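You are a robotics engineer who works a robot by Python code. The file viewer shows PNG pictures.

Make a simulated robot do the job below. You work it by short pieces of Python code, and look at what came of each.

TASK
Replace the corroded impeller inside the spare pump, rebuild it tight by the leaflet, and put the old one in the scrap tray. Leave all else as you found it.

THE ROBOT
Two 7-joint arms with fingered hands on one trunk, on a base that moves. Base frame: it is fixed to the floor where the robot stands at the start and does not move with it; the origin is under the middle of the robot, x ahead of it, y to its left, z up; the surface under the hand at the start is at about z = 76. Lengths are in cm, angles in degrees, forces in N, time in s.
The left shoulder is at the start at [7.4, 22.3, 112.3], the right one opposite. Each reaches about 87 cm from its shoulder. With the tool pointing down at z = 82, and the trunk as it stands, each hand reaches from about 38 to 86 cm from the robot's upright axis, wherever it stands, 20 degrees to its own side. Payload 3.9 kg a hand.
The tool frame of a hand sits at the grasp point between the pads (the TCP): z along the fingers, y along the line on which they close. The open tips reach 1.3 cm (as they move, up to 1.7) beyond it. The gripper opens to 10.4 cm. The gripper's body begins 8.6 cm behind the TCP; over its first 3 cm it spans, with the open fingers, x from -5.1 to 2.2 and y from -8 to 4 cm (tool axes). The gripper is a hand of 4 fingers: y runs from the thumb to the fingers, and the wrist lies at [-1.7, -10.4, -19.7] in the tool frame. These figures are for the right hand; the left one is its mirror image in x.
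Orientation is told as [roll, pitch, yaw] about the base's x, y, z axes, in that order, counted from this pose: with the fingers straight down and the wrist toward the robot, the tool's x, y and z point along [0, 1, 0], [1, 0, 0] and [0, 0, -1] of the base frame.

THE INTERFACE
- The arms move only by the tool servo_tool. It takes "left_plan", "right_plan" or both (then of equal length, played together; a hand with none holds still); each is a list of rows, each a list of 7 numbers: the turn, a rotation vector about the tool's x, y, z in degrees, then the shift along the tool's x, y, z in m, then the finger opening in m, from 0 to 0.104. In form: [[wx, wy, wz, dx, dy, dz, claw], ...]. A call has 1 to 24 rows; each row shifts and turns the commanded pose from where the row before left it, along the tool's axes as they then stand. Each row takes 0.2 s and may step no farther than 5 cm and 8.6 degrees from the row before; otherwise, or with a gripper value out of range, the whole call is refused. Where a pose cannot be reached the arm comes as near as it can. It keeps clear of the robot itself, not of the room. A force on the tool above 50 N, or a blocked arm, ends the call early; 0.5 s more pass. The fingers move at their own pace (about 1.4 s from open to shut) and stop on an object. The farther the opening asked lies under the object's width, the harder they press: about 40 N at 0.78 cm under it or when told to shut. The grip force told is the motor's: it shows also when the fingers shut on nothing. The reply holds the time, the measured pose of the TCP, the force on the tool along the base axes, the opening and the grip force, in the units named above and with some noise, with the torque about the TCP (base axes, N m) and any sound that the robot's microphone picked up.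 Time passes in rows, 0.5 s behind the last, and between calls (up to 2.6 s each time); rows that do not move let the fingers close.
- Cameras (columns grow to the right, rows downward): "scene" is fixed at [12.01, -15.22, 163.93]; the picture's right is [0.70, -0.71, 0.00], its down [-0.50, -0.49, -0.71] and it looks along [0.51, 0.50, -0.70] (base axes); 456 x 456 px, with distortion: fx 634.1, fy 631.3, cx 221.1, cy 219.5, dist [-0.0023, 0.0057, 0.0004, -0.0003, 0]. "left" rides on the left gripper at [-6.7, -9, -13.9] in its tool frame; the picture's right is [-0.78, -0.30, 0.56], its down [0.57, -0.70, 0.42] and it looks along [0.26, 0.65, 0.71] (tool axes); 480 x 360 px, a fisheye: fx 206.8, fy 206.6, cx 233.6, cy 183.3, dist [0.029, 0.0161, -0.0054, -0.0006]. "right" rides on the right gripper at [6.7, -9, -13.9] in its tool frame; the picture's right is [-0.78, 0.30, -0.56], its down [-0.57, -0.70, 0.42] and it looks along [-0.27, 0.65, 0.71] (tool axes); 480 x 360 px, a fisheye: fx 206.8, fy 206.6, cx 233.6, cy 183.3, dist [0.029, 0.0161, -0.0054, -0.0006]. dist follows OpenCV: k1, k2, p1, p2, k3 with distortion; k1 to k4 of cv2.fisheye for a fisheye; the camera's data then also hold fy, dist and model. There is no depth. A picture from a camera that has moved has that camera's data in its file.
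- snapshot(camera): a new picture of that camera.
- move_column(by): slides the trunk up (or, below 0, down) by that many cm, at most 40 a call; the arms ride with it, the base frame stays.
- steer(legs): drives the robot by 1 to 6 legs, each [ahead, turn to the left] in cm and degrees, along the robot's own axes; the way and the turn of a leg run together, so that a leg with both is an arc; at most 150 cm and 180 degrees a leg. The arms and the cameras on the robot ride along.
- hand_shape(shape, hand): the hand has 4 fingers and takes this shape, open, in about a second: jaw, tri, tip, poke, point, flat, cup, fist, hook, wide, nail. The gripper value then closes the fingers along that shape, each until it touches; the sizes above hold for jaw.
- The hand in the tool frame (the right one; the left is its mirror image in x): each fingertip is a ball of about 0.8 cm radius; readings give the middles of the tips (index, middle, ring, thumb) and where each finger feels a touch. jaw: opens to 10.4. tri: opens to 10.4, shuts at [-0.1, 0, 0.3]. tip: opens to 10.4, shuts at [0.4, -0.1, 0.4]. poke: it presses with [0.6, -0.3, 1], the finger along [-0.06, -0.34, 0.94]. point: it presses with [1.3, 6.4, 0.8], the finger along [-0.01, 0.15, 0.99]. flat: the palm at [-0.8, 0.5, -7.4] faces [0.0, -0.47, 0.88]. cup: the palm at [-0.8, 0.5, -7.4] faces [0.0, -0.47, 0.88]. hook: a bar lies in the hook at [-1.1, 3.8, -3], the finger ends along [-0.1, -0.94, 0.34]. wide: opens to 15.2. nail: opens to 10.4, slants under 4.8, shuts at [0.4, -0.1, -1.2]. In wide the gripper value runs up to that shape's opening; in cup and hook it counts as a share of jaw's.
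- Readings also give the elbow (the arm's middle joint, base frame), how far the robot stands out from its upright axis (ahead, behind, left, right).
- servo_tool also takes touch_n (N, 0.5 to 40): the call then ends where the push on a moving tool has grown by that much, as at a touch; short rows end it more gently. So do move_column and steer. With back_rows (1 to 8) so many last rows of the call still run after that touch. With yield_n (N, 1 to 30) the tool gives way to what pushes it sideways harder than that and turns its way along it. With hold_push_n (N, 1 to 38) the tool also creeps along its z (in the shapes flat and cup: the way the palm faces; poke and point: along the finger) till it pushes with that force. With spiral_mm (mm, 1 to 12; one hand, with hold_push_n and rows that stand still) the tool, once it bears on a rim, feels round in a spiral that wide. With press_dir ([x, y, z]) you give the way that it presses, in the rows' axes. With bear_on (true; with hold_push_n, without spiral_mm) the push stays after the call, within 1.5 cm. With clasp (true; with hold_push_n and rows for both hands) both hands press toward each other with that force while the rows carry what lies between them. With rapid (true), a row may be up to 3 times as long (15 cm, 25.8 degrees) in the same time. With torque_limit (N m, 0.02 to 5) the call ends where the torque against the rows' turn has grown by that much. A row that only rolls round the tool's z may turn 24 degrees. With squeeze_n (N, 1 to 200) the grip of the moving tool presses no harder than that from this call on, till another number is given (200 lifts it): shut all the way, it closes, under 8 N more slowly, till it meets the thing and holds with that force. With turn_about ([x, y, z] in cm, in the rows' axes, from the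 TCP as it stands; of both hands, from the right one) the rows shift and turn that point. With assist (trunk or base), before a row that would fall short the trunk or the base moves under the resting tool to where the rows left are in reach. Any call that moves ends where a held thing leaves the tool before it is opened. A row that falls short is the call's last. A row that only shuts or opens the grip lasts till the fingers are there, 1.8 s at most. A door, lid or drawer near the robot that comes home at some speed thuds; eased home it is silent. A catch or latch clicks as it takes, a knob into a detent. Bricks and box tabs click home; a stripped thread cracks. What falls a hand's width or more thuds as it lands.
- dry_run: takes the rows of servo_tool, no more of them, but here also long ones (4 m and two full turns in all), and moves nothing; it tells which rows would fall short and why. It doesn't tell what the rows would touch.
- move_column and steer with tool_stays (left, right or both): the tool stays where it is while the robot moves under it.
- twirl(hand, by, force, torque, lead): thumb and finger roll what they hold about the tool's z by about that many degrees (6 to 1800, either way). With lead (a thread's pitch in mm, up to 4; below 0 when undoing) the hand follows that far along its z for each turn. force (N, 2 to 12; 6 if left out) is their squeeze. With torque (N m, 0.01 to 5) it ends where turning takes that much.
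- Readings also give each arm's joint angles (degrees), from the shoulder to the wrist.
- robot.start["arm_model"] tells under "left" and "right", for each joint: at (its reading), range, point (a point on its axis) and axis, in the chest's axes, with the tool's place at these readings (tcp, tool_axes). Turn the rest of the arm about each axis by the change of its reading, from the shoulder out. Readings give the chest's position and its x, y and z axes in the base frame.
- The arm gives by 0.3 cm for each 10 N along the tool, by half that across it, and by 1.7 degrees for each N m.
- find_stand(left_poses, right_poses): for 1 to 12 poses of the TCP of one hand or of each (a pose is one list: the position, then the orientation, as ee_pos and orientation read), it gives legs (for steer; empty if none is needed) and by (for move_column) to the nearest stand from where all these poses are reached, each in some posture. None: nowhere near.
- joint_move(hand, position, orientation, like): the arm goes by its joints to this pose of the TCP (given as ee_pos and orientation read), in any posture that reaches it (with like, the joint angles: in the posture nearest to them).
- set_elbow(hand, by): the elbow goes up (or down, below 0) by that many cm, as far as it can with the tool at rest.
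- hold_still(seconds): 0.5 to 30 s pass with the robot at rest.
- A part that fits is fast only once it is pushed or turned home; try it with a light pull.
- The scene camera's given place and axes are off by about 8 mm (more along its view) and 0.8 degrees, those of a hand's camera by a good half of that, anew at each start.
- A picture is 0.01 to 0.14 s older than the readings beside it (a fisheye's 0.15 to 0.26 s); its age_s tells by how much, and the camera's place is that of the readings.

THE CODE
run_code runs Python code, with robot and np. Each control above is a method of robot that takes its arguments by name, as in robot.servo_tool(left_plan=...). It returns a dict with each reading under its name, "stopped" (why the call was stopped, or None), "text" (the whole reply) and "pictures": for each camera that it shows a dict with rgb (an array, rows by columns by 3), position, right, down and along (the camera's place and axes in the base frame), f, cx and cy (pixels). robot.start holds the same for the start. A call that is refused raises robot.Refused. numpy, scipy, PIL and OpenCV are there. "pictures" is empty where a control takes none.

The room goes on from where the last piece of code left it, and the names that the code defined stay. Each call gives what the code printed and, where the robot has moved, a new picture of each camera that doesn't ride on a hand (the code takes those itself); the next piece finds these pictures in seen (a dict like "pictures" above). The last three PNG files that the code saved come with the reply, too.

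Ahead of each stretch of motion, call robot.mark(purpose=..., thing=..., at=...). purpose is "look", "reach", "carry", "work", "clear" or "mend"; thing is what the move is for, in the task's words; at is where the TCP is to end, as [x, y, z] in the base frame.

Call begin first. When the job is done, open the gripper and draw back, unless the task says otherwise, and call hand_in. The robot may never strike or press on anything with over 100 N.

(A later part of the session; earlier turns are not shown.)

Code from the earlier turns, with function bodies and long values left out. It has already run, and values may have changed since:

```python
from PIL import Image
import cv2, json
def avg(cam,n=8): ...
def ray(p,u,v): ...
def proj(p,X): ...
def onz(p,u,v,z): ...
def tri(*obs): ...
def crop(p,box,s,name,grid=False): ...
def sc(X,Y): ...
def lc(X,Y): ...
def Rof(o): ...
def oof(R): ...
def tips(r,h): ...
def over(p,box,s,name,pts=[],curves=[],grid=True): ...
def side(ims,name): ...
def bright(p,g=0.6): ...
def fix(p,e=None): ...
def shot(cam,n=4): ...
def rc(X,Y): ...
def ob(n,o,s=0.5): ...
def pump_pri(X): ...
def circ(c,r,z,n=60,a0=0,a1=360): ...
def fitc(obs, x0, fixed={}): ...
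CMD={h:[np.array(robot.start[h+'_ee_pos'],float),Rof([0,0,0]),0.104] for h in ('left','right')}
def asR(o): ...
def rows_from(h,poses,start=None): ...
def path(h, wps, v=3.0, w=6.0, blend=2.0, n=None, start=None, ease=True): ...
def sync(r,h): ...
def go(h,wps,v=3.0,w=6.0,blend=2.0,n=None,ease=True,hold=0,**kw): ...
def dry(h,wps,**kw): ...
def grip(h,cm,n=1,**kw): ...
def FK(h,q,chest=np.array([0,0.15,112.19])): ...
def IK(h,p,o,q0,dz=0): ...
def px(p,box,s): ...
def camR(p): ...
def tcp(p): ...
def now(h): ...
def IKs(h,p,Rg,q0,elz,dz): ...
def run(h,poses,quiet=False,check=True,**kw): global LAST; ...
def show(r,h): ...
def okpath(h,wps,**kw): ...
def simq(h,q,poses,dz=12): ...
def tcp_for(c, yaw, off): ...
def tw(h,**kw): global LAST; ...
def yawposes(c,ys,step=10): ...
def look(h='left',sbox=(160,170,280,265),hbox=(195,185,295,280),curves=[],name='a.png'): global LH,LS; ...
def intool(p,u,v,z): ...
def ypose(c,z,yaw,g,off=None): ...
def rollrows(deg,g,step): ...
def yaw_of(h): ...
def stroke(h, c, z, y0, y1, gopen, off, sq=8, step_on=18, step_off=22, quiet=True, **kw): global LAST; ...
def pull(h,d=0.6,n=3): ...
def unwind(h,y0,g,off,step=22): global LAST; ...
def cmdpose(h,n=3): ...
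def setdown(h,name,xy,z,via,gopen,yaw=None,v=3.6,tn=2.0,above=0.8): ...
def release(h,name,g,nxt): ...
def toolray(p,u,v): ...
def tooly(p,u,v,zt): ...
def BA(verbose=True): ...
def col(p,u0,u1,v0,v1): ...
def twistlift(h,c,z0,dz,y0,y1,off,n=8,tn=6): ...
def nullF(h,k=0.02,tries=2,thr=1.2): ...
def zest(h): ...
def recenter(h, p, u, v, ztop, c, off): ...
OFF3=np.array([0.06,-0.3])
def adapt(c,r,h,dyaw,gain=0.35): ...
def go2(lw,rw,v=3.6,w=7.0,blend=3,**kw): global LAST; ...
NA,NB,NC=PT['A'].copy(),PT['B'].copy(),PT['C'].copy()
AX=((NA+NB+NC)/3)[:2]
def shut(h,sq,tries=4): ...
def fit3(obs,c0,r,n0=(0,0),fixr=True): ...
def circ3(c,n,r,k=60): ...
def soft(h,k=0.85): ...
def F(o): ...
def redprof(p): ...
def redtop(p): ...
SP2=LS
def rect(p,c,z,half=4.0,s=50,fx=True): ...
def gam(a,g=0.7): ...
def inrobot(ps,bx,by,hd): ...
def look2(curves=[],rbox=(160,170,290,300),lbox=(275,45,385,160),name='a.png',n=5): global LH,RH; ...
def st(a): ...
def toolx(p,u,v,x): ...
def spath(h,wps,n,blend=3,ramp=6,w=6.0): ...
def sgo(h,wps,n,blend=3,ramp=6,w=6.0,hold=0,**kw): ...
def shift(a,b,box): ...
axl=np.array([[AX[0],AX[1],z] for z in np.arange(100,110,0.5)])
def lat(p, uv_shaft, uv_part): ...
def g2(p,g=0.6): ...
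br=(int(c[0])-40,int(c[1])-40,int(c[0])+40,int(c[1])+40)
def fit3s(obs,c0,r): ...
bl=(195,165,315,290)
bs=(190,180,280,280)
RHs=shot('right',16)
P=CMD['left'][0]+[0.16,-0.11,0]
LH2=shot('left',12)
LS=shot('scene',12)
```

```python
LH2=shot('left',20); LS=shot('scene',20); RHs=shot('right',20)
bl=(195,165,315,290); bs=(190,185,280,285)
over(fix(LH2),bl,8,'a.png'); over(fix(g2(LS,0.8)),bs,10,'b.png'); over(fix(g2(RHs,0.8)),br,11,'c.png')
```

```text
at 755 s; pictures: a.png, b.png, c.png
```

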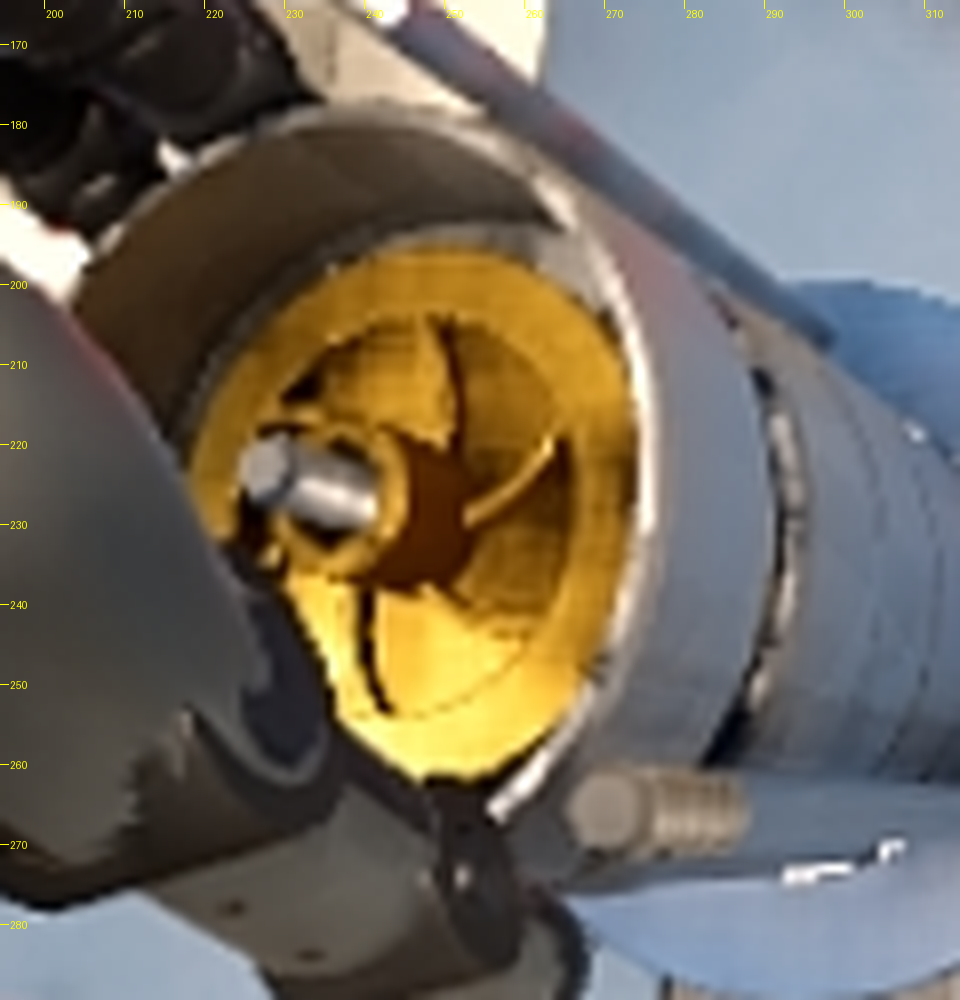

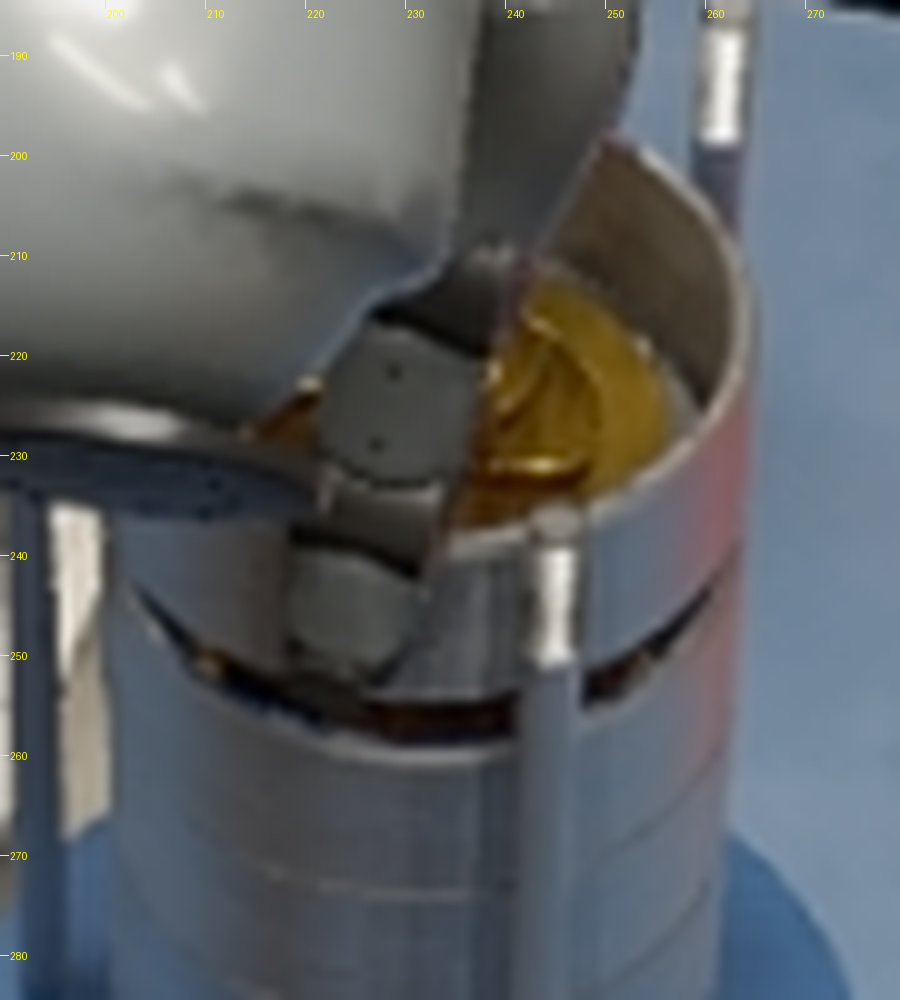

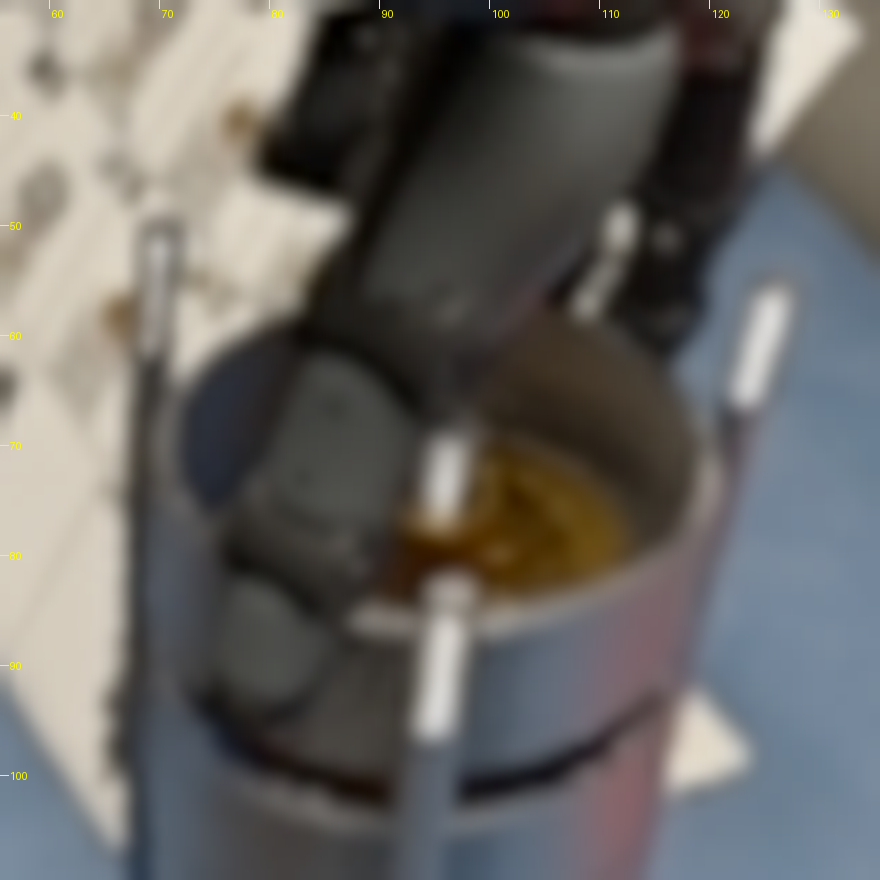

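```python
fl=px(LH2,bl,8); fs=px(LS,bs,10); fr=px(RHs,br,11)
tipl=onz(fix(LH2),*fl(265,467)[1:],105.6); nbl=onz(fix(LH2),*fl(607,812)[1:],106.98); print('tip',tipl,'NB',nbl,NB)
lo_l=[fl(*q) for q in [(775,400),(790,470),(790,570),(778,635),(760,695)]]
x,res=fitc(lo_l,[*AX,4.32,101.2],{3:101.2,2:4.32}); print('lower rim (left view)',x,res)
upl=[fl(*q) for q in [(95,258),(150,200),(258,130),(380,110),(470,132),(555,195),(618,300),(645,420),(645,520),(620,622),(575,712),(520,785)]]
for z in (105.1,105.25,105.4):
    x,res=fitc(upl,[*AX,4.32,z],{3:z}); print('upper rim',x,'off tip',x[:2]-tipl[:2],np.abs(res).max())
ups=[fs(*q) for q in [(612,142),(680,190),(728,255),(745,320),(725,400),(670,468),(600,513),(470,545)]]
los=[fs(*q) for q in [(135,612),(200,678),(300,735),(430,757),(600,718),(690,645),(722,585)]]
xs,res=fitc(los,[*AX,4.32,101.2],{3:101.2,2:4.32}); print('lower rim (scene)',xs,res)
for z in (105.1,105.25,105.4):
    x,res=fitc(ups,[*AX,4.32,z],{3:z,2:4.32}); print('upper rim scene',x[:2]-xs[:2],np.abs(res).max())
bos=[fs(*q) for q in [(135,582),(200,645),(280,678),(420,702),(500,694),(600,668),(660,630),(705,585)]]
for z in (102.1,102.25,102.4):
    x,res=fitc(bos,[*AX,4.4,z],{3:z,2:4.4}); print('bottom edge scene',x[:2]-xs[:2],np.abs(res).max())
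```

```text
tip [ 56.49  24.71 105.6 ] NB [ 53.49  19.75 106.98] [ 53.56  19.73 106.61]
lower rim (left view) [ 56.37  24.76   4.32 101.2 ] [ 0.03 -0.01 -0.03 -0.02  0.04]
upper rim [ 56.36  24.9    4.35 105.1 ] off tip [-0.13  0.2 ] 0.03
upper rim [ 56.34  24.79   4.3  105.25] off tip [-0.15  0.08] 0.03
upper rim [ 56.31  24.67   4.26 105.4 ] off tip [-0.18 -0.04] 0.03
lower rim (scene) [ 56.45  24.61   4.32 101.2 ] [-0.01 -0.08  0.01  0.06  0.03 -0.03 -0.06]
upper rim scene [0.01 0.15] 0.03
upper rim scene [-0.11  0.06] 0.03
upper rim scene [-0.23 -0.03] 0.04
bottom edge scene [0.07 0.17] 0.07
bottom edge scene [-0.03  0.08] 0.07
bottom edge scene [-0.12 -0.01] 0.06
at 755 s; pictures: none, as the robot has not moved
```

```python
P=CMD['left'][0]+[0.11,-0.10,0]
r=go('left',[(P+[0,0,0.05],),(P+[0,0,-1.6],)],v=0.16,blend=0.03,ease=False,touch_n=7.0)
LH2=shot('left',12); LS=shot('scene',12)
side([over(fix(LH2),(195,165,315,290),6,None),over(fix(g2(LS,0.8)),(190,185,280,285),7.5,None,curves=[circ(AX,4.32,104.2)])],'a.png')
```

```text
left t 756.8 stop: stopped in row 6 (left hand): the force on the tool changed by as much as was asked; the commanded pose now lies on the row's line, as far along as the tool got pos [56.7, 24.55, 104.59] ori [2.8, 3.5, 33.5] F [-0.7, 0.6, 0.7] T [0.01, -0.01, 0.0] w 8.35 gf 13.1 | cmd [ 56.7   24.55 104.59] | settled [ 56.87  24.58 104.65] | q [  44   64  -42  122   44 -101   87]
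   > left_touch: [[-0.97, 4.3, 0.43], [1.04, 4.28, 0.45], -, [-0.14, -4.8, -0.48]]
   > stopped in row 6 (left hand): the force on the tool changed by as much as was asked; the commanded pose now lies on the row's line, as far along as the tool got
at 757 s; pictures: scene, a.png
```

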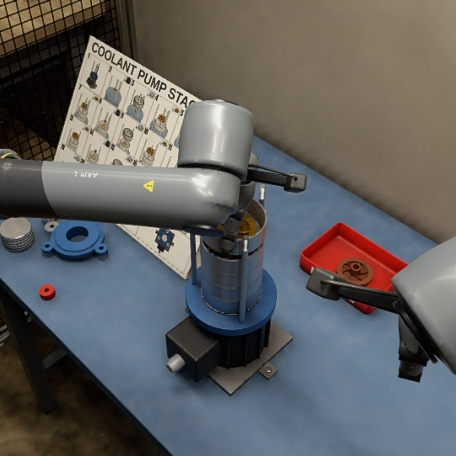

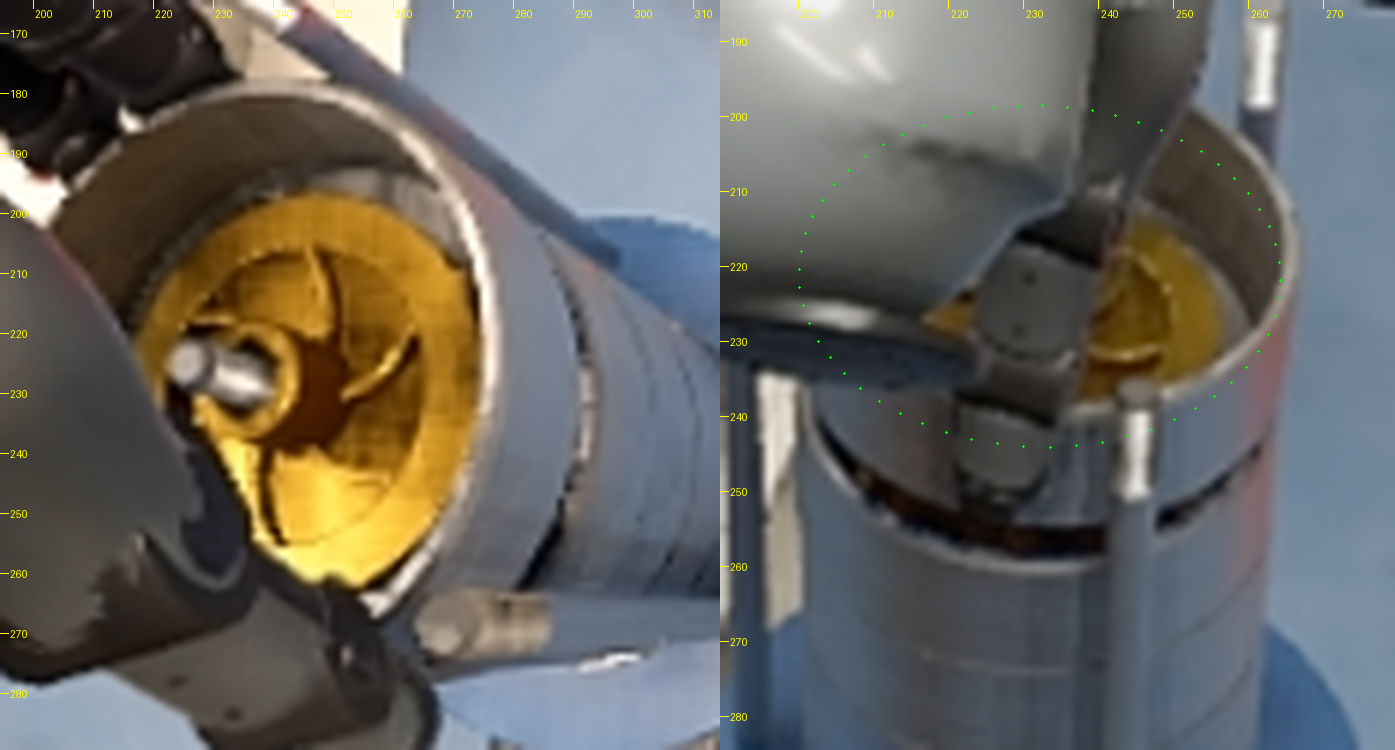

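```python
P=CMD['left'][0]+[-0.13,0.09,0.06]
r=go('left',[(P,)],n=1,quiet=True)
robot.mark(purpose='work',thing='top chamber pressed home on stage 4',at=[56.55,24.65,103.55])
pd=(CMD['left'][1].T@np.array([0,0,-1.0])).tolist(); print(pd)
r=robot.servo_tool(left_plan=[[0,0,0,0,0,0,0.0]]*3,hold_push_n=8,spiral_mm=3,press_dir=pd); LAST=r; sync(r,'left'); show(r,'left')
LH2=shot('left',12); LS=shot('scene',12)
side([over(fix(LH2),(195,165,315,290),6,None),over(fix(g2(LS,0.8)),(190,185,280,285),7.5,None,curves=[circ(AX,4.32,104.2)])],'a.png')
```

```text
[-0.04875865512789904, 0.06104853953485685, 0.9969431625578158]
left t 760.9 stop: stopped in row 3 (left hand): it sank and bears again, or is held from two sides; the commanded pose is now the measured one pos [56.57, 24.62, 103.55] ori [2.0, 4.0, 33.6] F [0.9, 0.0, -0.2] T [-0.03, -0.01, -0.01] w 8.31 gf 13.5 | cmd [ 56.57  24.62 103.55] | settled [ 56.71  24.65 103.5 ] | q [  42   64  -42  122   43 -100   87]
   > left_mean force: [0.3, -0.14, 1.04]
   > left_touch: [[-1.02, 4.29, 0.59], [0.98, 4.29, 0.44], -, [-0.2, -4.71, -0.49]]
   > the left tool went since the first touch: [0.13, 0.08, -1.0]
   > stopped in row 3 (left hand): it sank and bears again, or is held from two sides; the commanded pose is now the measured one
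at 761 s; pictures: scene, a.png
```

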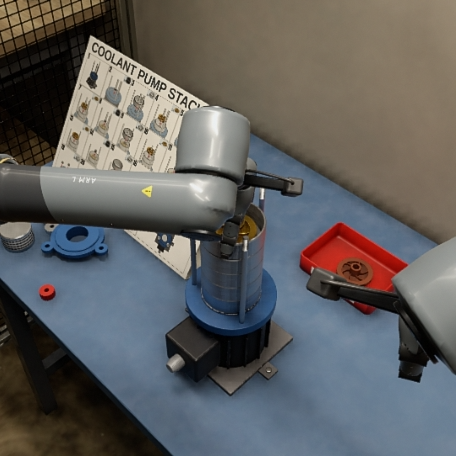

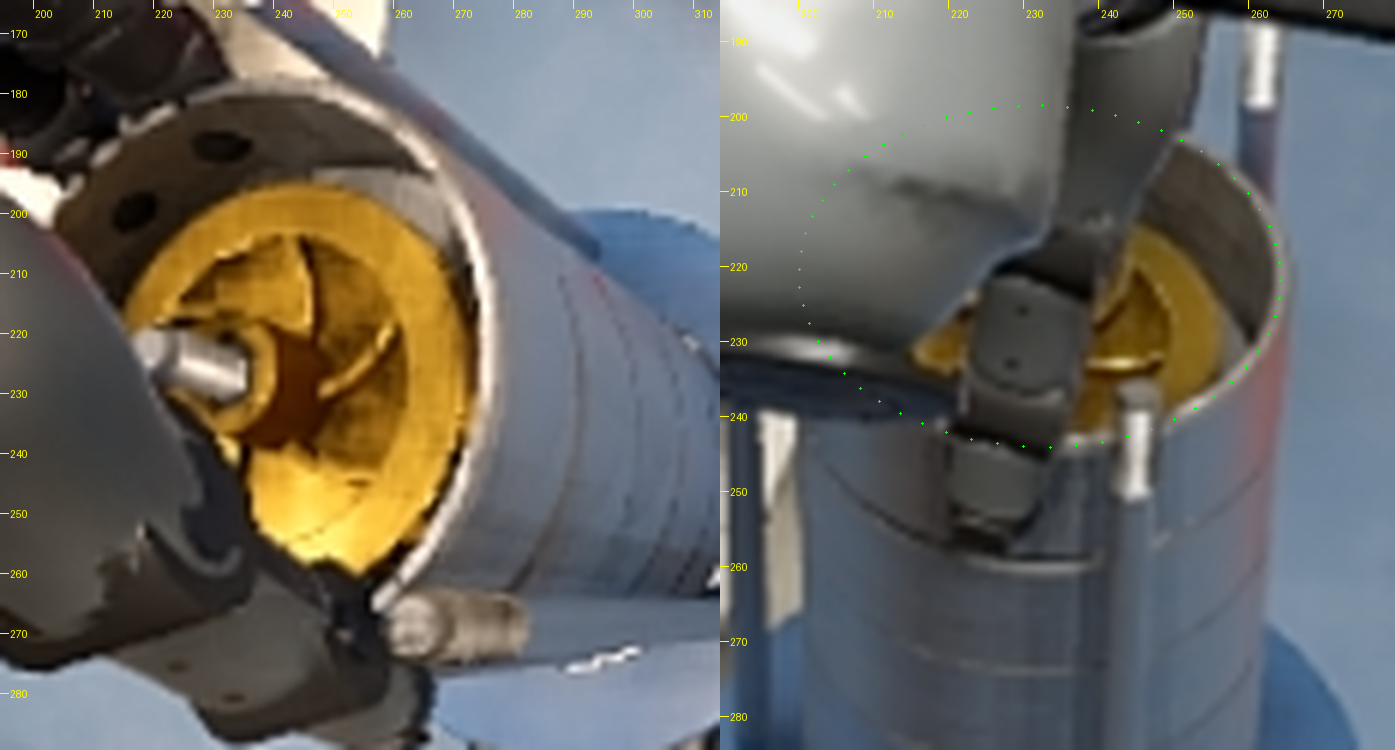

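```python
robot.mark(purpose='clear',thing='top chamber',at=[56.6,24.65,110.0])
P=CMD['left'][0].copy()
r=go('left',[(P,None,10.3)],n=1,hold=1)
print(r['left_fingertips'])
r=go('left',[([P[0],P[1],107.0],33.3,10.3)],v=1.4)
LH2=shot('left',12); LS=shot('scene',12)
side([over(fix(g2(SP2,0.8)),(190,185,280,285),7.5,None,curves=[circ(AX,4.32,104.2)]),over(fix(g2(LS,0.8)),(190,185,280,285),7.5,None,curves=[circ(AX,4.32,104.2)])],'a.png')
over(fix(LH2),(205,175,335,295),7,'b.png')
```

```text
left t 762.5 stop: None pos [56.6, 24.74, 103.47] ori [2.0, 4.0, 33.6] F [-0.7, -0.3, 0.8] T [0.0, -0.03, 0.02] w 10.22 gf 0.1 | cmd [ 56.57  24.62 103.55] | settled [ 56.69  24.65 103.38] | q [  42   64  -42  122   43 -100   87]
   > left_mean force: [0.18, 0.3, 0.25]
[[-1.17, 5.77, 0.41], [1.08, 5.88, 0.41], [3.05, -0.67, -5.36], [-0.01, -6.03, 0.15]]
left t 763.7 stop: None pos [56.55, 24.87, 107.04] ori [0.0, -0.2, 33.4] F [0.3, 0.2, -0.1] T [-0.02, -0.01, 0.0] w 10.21 gf 0.1 | cmd [ 56.57  24.62 107.  ] | settled [ 56.68  24.8  106.92] | q [  43   66  -40  125   42 -101   88]
at 764 s; pictures: scene, a.png, b.png
```

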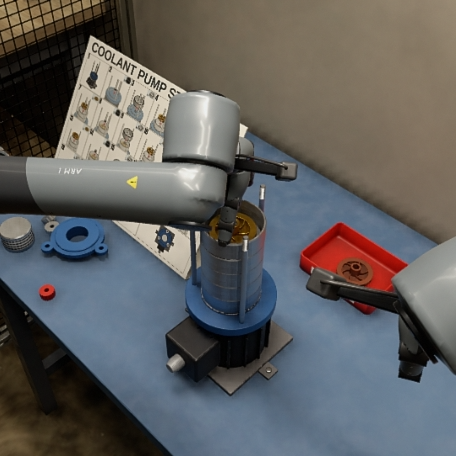

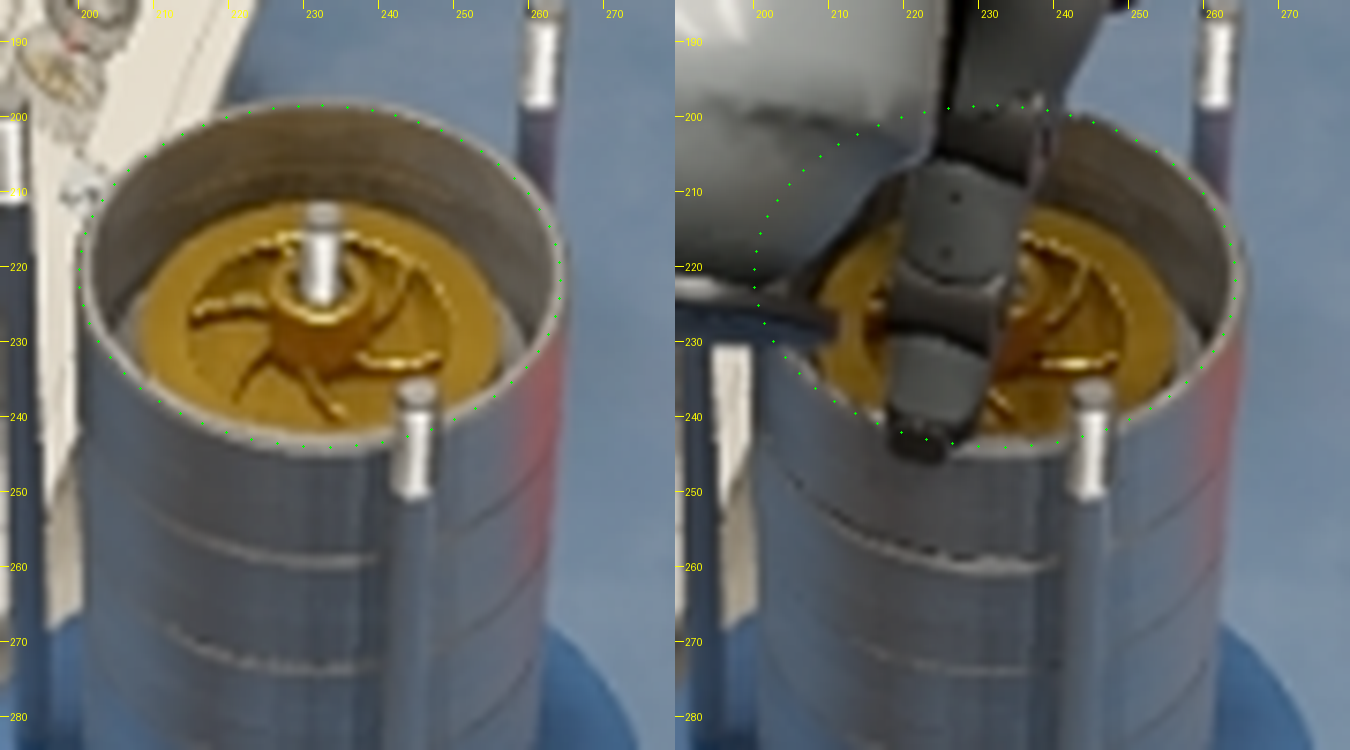

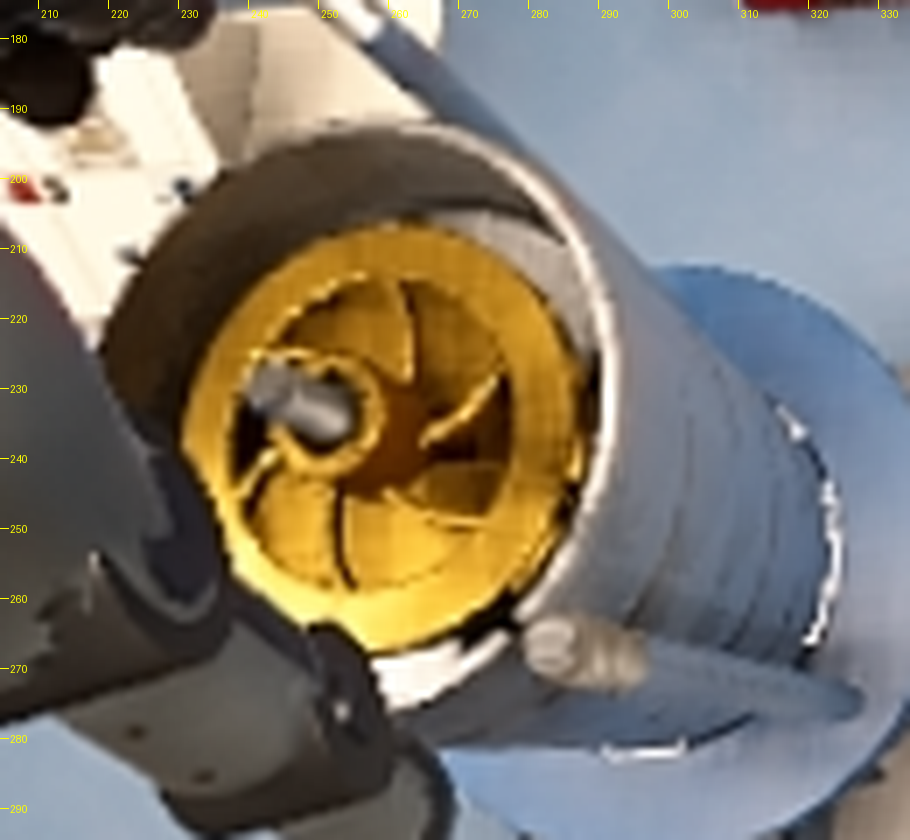

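```python
LS=shot('scene',30)
b=(195,195,270,268)
A=np.array(over(fix(g2(SP2,0.8)),b,10,None,grid=False)); B=np.array(over(fix(g2(LS,0.8)),b,10,None,grid=False))
Image.fromarray(np.hstack([A,B])).save('a.png')
def rimfit(p,angs,z=104.2,r0=4.32):
    q=fix(p); g=cv2.cvtColor(p['rgb'],cv2.COLOR_RGB2GRAY).astype(np.float32); out=[]
    for a in angs:
        rs=np.linspace(r0-0.45,r0+0.45,46); acc=0
        for da in (-4,-2,0,2,4):
            aa=np.radians(a+da); Pw=np.stack([AX[0]+rs*np.cos(aa),AX[1]+rs*np.sin(aa),np.full(len(rs),z)],1)
            uv=proj(q,Pw).astype(np.float32); acc=acc+cv2.remap(g,uv[None,:,0],uv[None,:,1],cv2.INTER_CUBIC)[0]
        # inner edge of the rim: steepest rise
        gr=np.gradient(acc); i=np.argmax(gr[:32]); out.append(rs[i])
    return np.array(out)
angs=[20,5,-10,-25,-40,-55,-70,-85,-100,-125,-135,-145,175,165]
print(angs); print(rimfit(SP2,angs)); print(rimfit(LS,angs)); print(rimfit(LS,angs)-rimfit(SP2,angs))
```

```text
[20, 5, -10, -25, -40, -55, -70, -85, -100, -125, -135, -145, 175, 165]
[4.29 4.27 4.27 4.27 4.21 4.19 4.15 4.11 4.07 3.97 4.01 3.99 4.07 4.05]
[4.47 4.27 4.27 4.27 4.25 4.21 4.21 4.17 4.19 4.21 4.11 4.19 4.09 4.05]
[0.18 0.   0.   0.   0.04 0.02 0.06 0.06 0.12 0.24 0.1  0.2  0.02 0.  ]
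at 764 s; pictures: a.png
```

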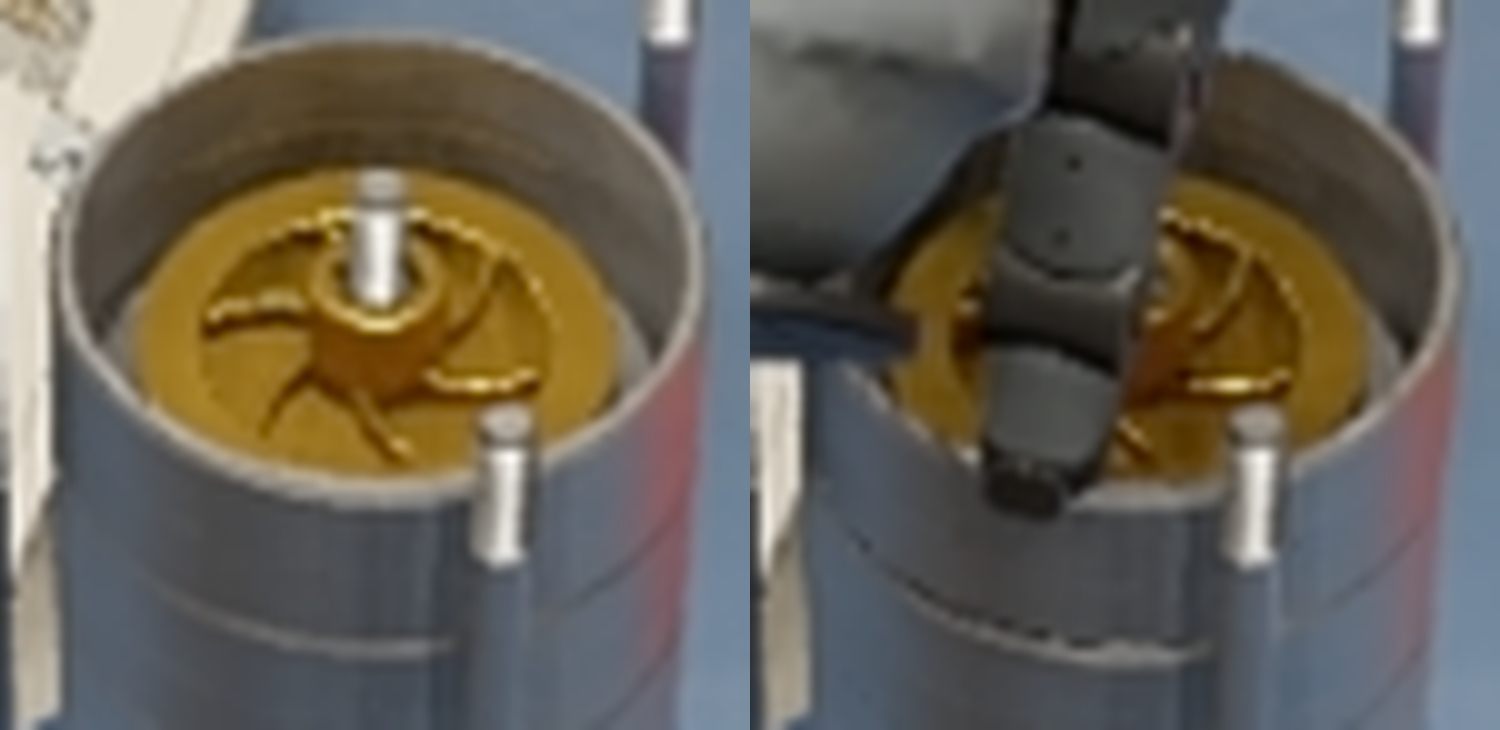

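```python
robot.mark(purpose='reach',thing='red shaft nut',at=[41.3,54.0,77.2])
r=go('left',[([56.6,24.7,110.5],33,9),([49,38,108],20,5),([41.3,54,90],0,3.8),([41.3,54.0,80.3],0,3.8)],v=3.9,blend=2.5)
LH=shot('left',10); LS=shot('scene',24)
b=(195,192,270,268)
A=np.array(over(fix(g2(SP2,0.8)),b,10,None,grid=False)); B=np.array(over(fix(g2(LS,0.8)),b,10,None,grid=False))
Image.fromarray(np.hstack([A,B])).save('a.png')
angs=list(range(0,360,30)); print(np.round(rimfit(LS,angs)-rimfit(SP2,angs),2))
over(fix(LH),(215,195,295,275),9,'b.png',pts=tips(LAST,'left'))
```

```text
left t 767.4 stop: None pos [41.39, 53.88, 80.44] ori [-0.2, 0.0, 0.0] F [-1.0, -0.5, -0.1] T [-0.04, -0.03, 0.0] w 3.75 gf 0.1 | cmd [41.3 54.  80.3] | settled [41.45 53.93 80.19] | q [-29  61   4 103  60 -35   1]
[-0.02 -0.06 -0.08 -0.12 -0.1   0.    0.02  0.08  0.1   0.06  0.06  0.  ]
at 767 s; pictures: scene, a.png, b.png
```

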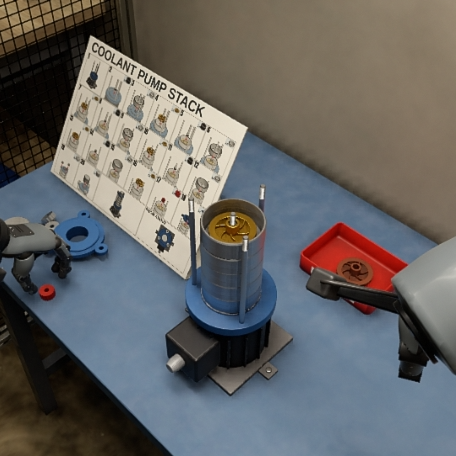

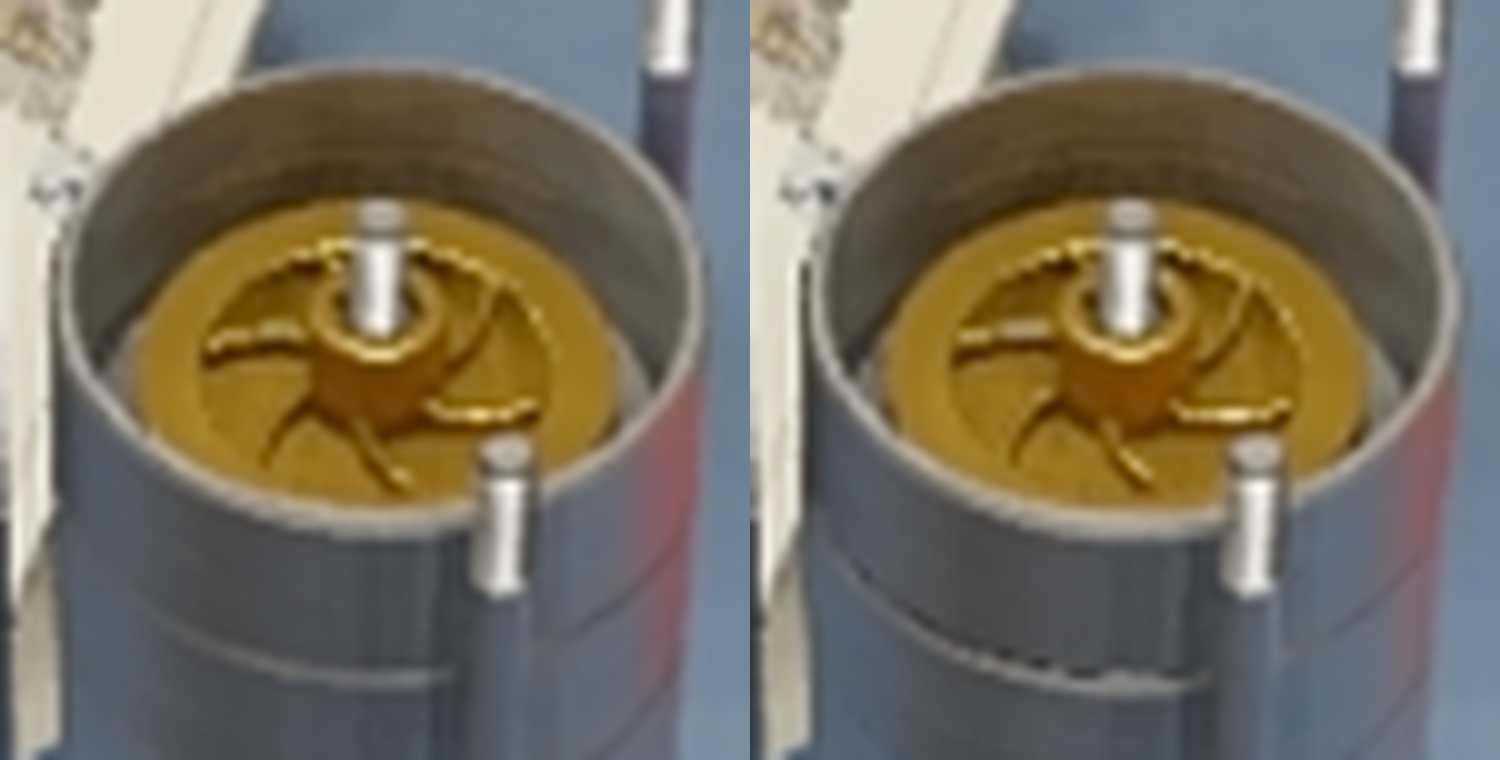

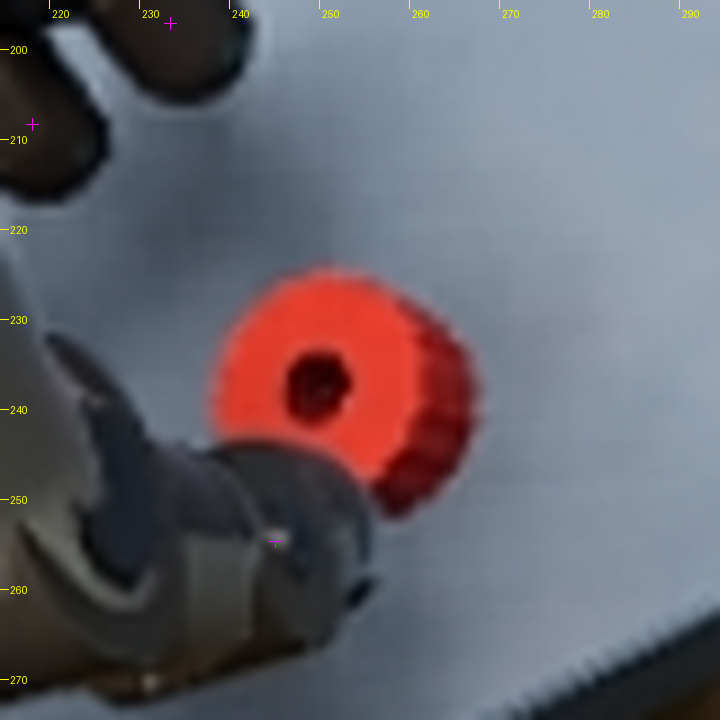

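```python
print(OFF3)
RC=np.array([41.1,54.0])
recenter('left',LH,249.7,237.4,77.4,RC,OFF3)
t=tcp_for(RC,0,OFF3)
r=go('left',[([t[0],t[1],79.0],0,3.6),([t[0],t[1],77.3],0,3.4)],v=0.9,blend=0.5)
r=shut('left',6)
LH=shot('left',10)
over(fix(LH),(205,195,275,265),10,'a.png',pts=tips(LAST,'left'))
```

```text
[ 0.06 -0.3 ]
in tool [ 0.23 -0.36  2.92] tcp by sight [41.46 53.77] cmd [41.3 54.  80.3] read [41.39, 53.88, 80.44]
left t 768.6 stop: None pos [41.16, 54.2, 77.21] ori [-0.2, 0.0, 0.0] F [-0.2, 0.1, 1.0] T [-0.02, 0.01, -0.01] w 3.44 gf 0.1 | cmd [41.4  53.94 77.3 ] | settled [41.25 54.09 77.33] | q [-26  59   1  99  59 -33  -1]
   > left_touch: [-, -, -, [-0.39, -3.0, 1.33]]
left t 770.3 stop: None pos [41.11, 54.17, 77.2] ori [-0.2, -0.1, 0.0] F [-0.5, 0.6, 1.8] T [0.0, 0.01, -0.02] w 1.78 gf 6.4 | cmd [41.4  53.94 77.3 ] | settled [41.2  54.07 77.32] | q [-26  59   1  99  59 -33  -1]
   > left_mean force: [-0.52, 0.01, 2.24]
   > left_touch: [[-0.66, 1.29, 0.45], [0.65, 1.06, 0.35], -, [0.01, -1.2, 0.28]]
   tips [[-0.75, 1.72, 0.43], [1.17, 1.53, 0.41], [2.96, -0.64, -6.02], [-0.05, -1.79, 0.34]]
at 770 s; pictures: scene, a.png
```

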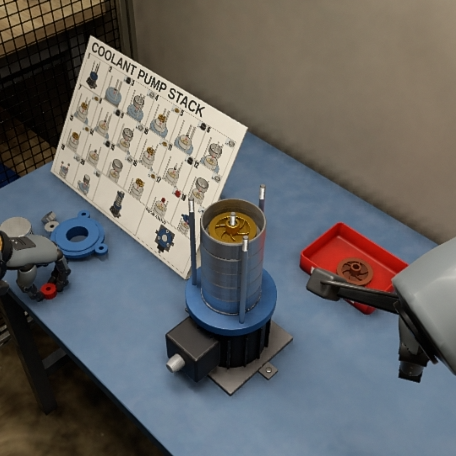

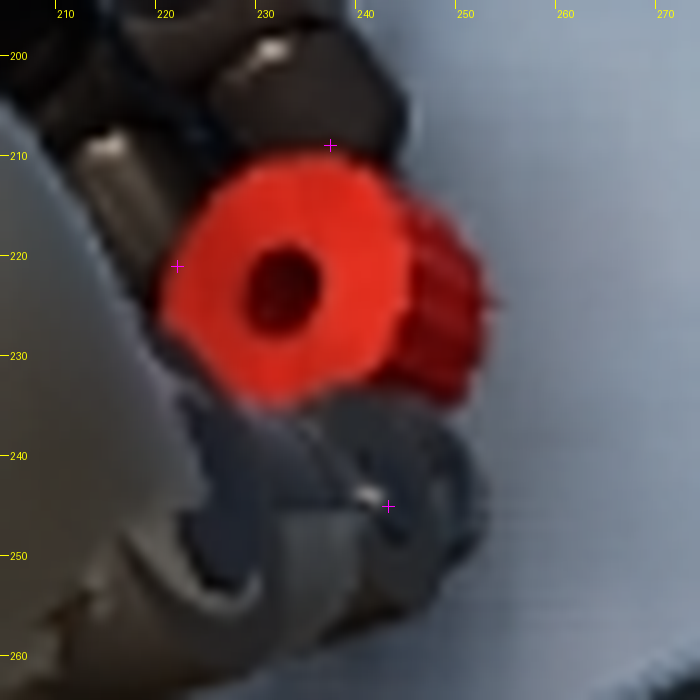

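```python
oR=tooly(LH,232.7,223.6,-0.15); print(oR)
t=tcp_for(AX,15,oR)
robot.mark(purpose='carry',thing='red shaft nut onto the shaft',at=[float(t[0]),float(t[1]),105.8])
r=sgo('left',[([41.5,53.5,86],0),([46,43,105],6),([52,32.5,110.3],12),([t[0],t[1],110.0],15),([t[0],t[1],107.7],15)],n=22,blend=2.5,ramp=4)
LH=shot('left',12); LS=shot('scene',12)
side([over(fix(LH),(210,195,300,285),8,None,curves=[axl]),over(fix(g2(LS,0.8)),(202,180,262,240),12,None,curves=[axl])],'a.png')
```

```text
[-0.01  0.14 -0.15]
left t 775.4 stop: None pos [56.41, 24.95, 107.74] ori [0.0, 0.2, 14.9] F [0.0, -0.5, -1.3] T [-0.03, -0.02, 0.0] w 1.46 gf 6.0 | cmd [ 56.39  24.65 107.7 ] | settled [ 56.27  24.97 107.57] | q [-42 139  35 124  70 -46  91]
   > left_touch: [[-0.46, 1.3, 0.4], [0.77, 1.11, 0.42], -, [0.14, -1.03, 0.3]]
at 775 s; pictures: scene, a.png
```

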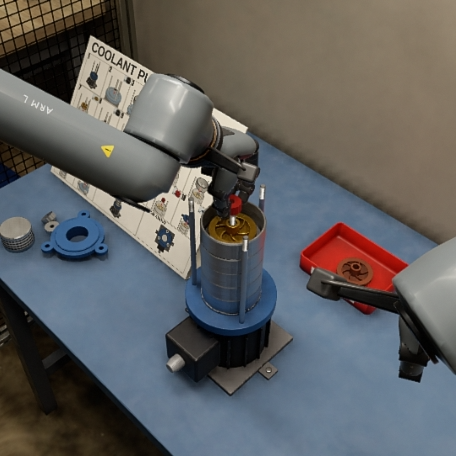

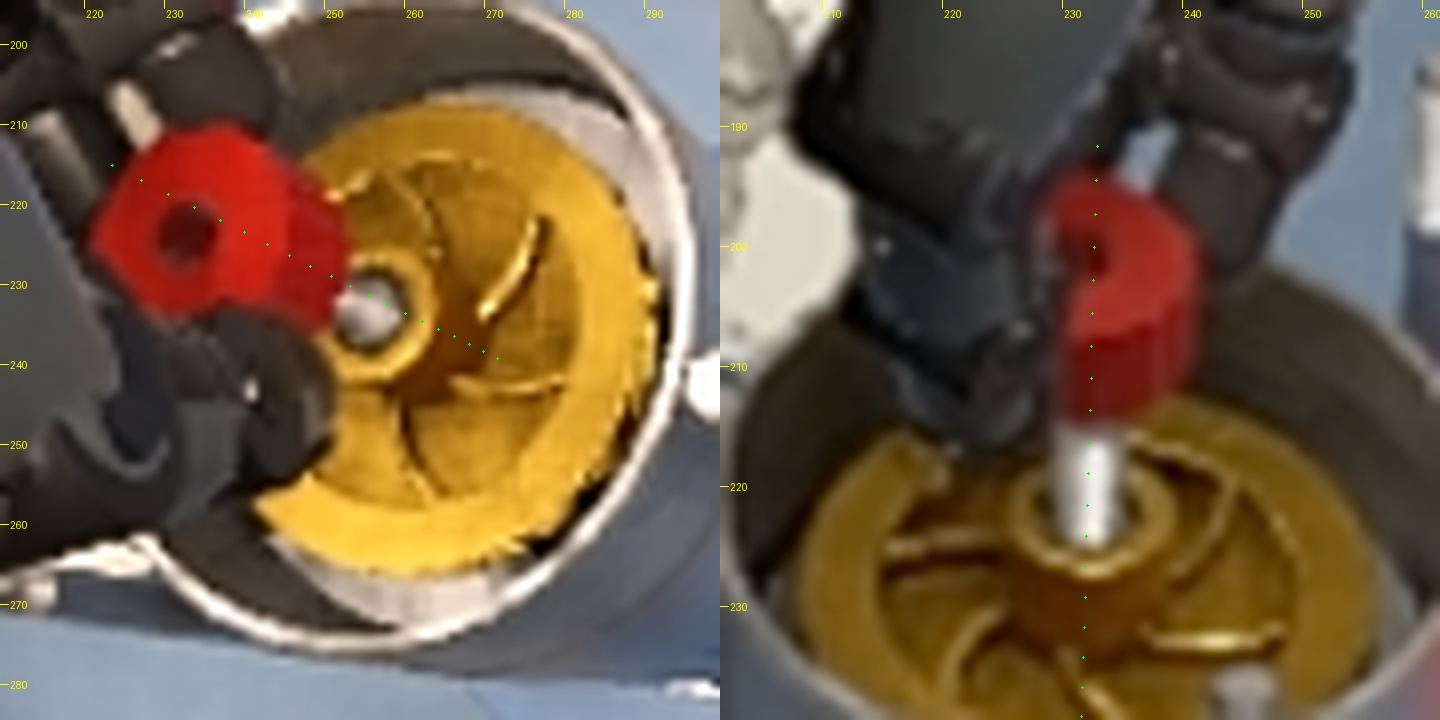

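```python
n1,e1=lat(LH,[(255.3,234.0)],(232.6,224.2))
n2,e2=lat(LS,[(232.3,222.2),(232.4,217)],(231.3,200.8))
e=np.linalg.solve(np.array([n1,n2]),[e1,e2]); print(n1,e1,n2,e2,'nut - shaft',e)
# second estimate: left camera alone, with the nut top at z_tool -0.15
zt=zest('left')+0.15
e_=onz(fix(LH),232.6,224.2,zt)[:2]-onz(fix(LH),255.3,234.0,103.8)[:2]; print('left alone',e_)
print(LAST['left_elbow'])
```

```text
spread [-0.0]
   spread [-0.003, 0.003]
[-0.79  0.62] 0.08284826446044376 [-0.67  0.74] 0.2048397098087943 nut - shaft [0.39 0.63]
left alone [-0.03  0.1 ]
[19.13, 41.4, 142.32]
at 775 s; pictures: none, as the robot has not moved
```

```python
P=CMD['left'][0]+[0.07,-0.14,0]
r=go('left',[(P+[0,0,-0.3],),(P+[0,0,-2.5],)],v=0.22,blend=0.1,ease=False,touch_n=2.5)
LH=shot('left',12); LS=shot('scene',12)
side([over(fix(LH),(210,195,300,285),8,None,curves=[axl]),over(fix(g2(LS,0.8)),(202,185,262,245),12,None,curves=[axl])],'a.png')
```

```text
left t 778.1 stop: stopped in row 11 (left hand): the force on the tool changed by as much as was asked; the commanded pose now lies on the row's line, as far along as the tool got pos [56.41, 24.6, 105.74] ori [0.0, 0.2, 14.9] F [-0.7, -0.9, 1.4] T [-0.02, 0.0, 0.01] w 1.63 gf 6.0 | cmd [ 56.41  24.6  105.74] | settled [ 56.55  24.67 105.7 ] | q [-48 140  38 123  66 -46  94]
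   > left_touch: [[-0.48, 1.22, 0.39], [0.75, 1.01, 0.37], -, [-0.11, -1.19, 0.37]]
   > stopped in row 11 (left hand): the force on the tool changed by as much as was asked; the commanded pose now lies on the row's line, as far along as the tool got
at 778 s; pictures: scene, a.png
```

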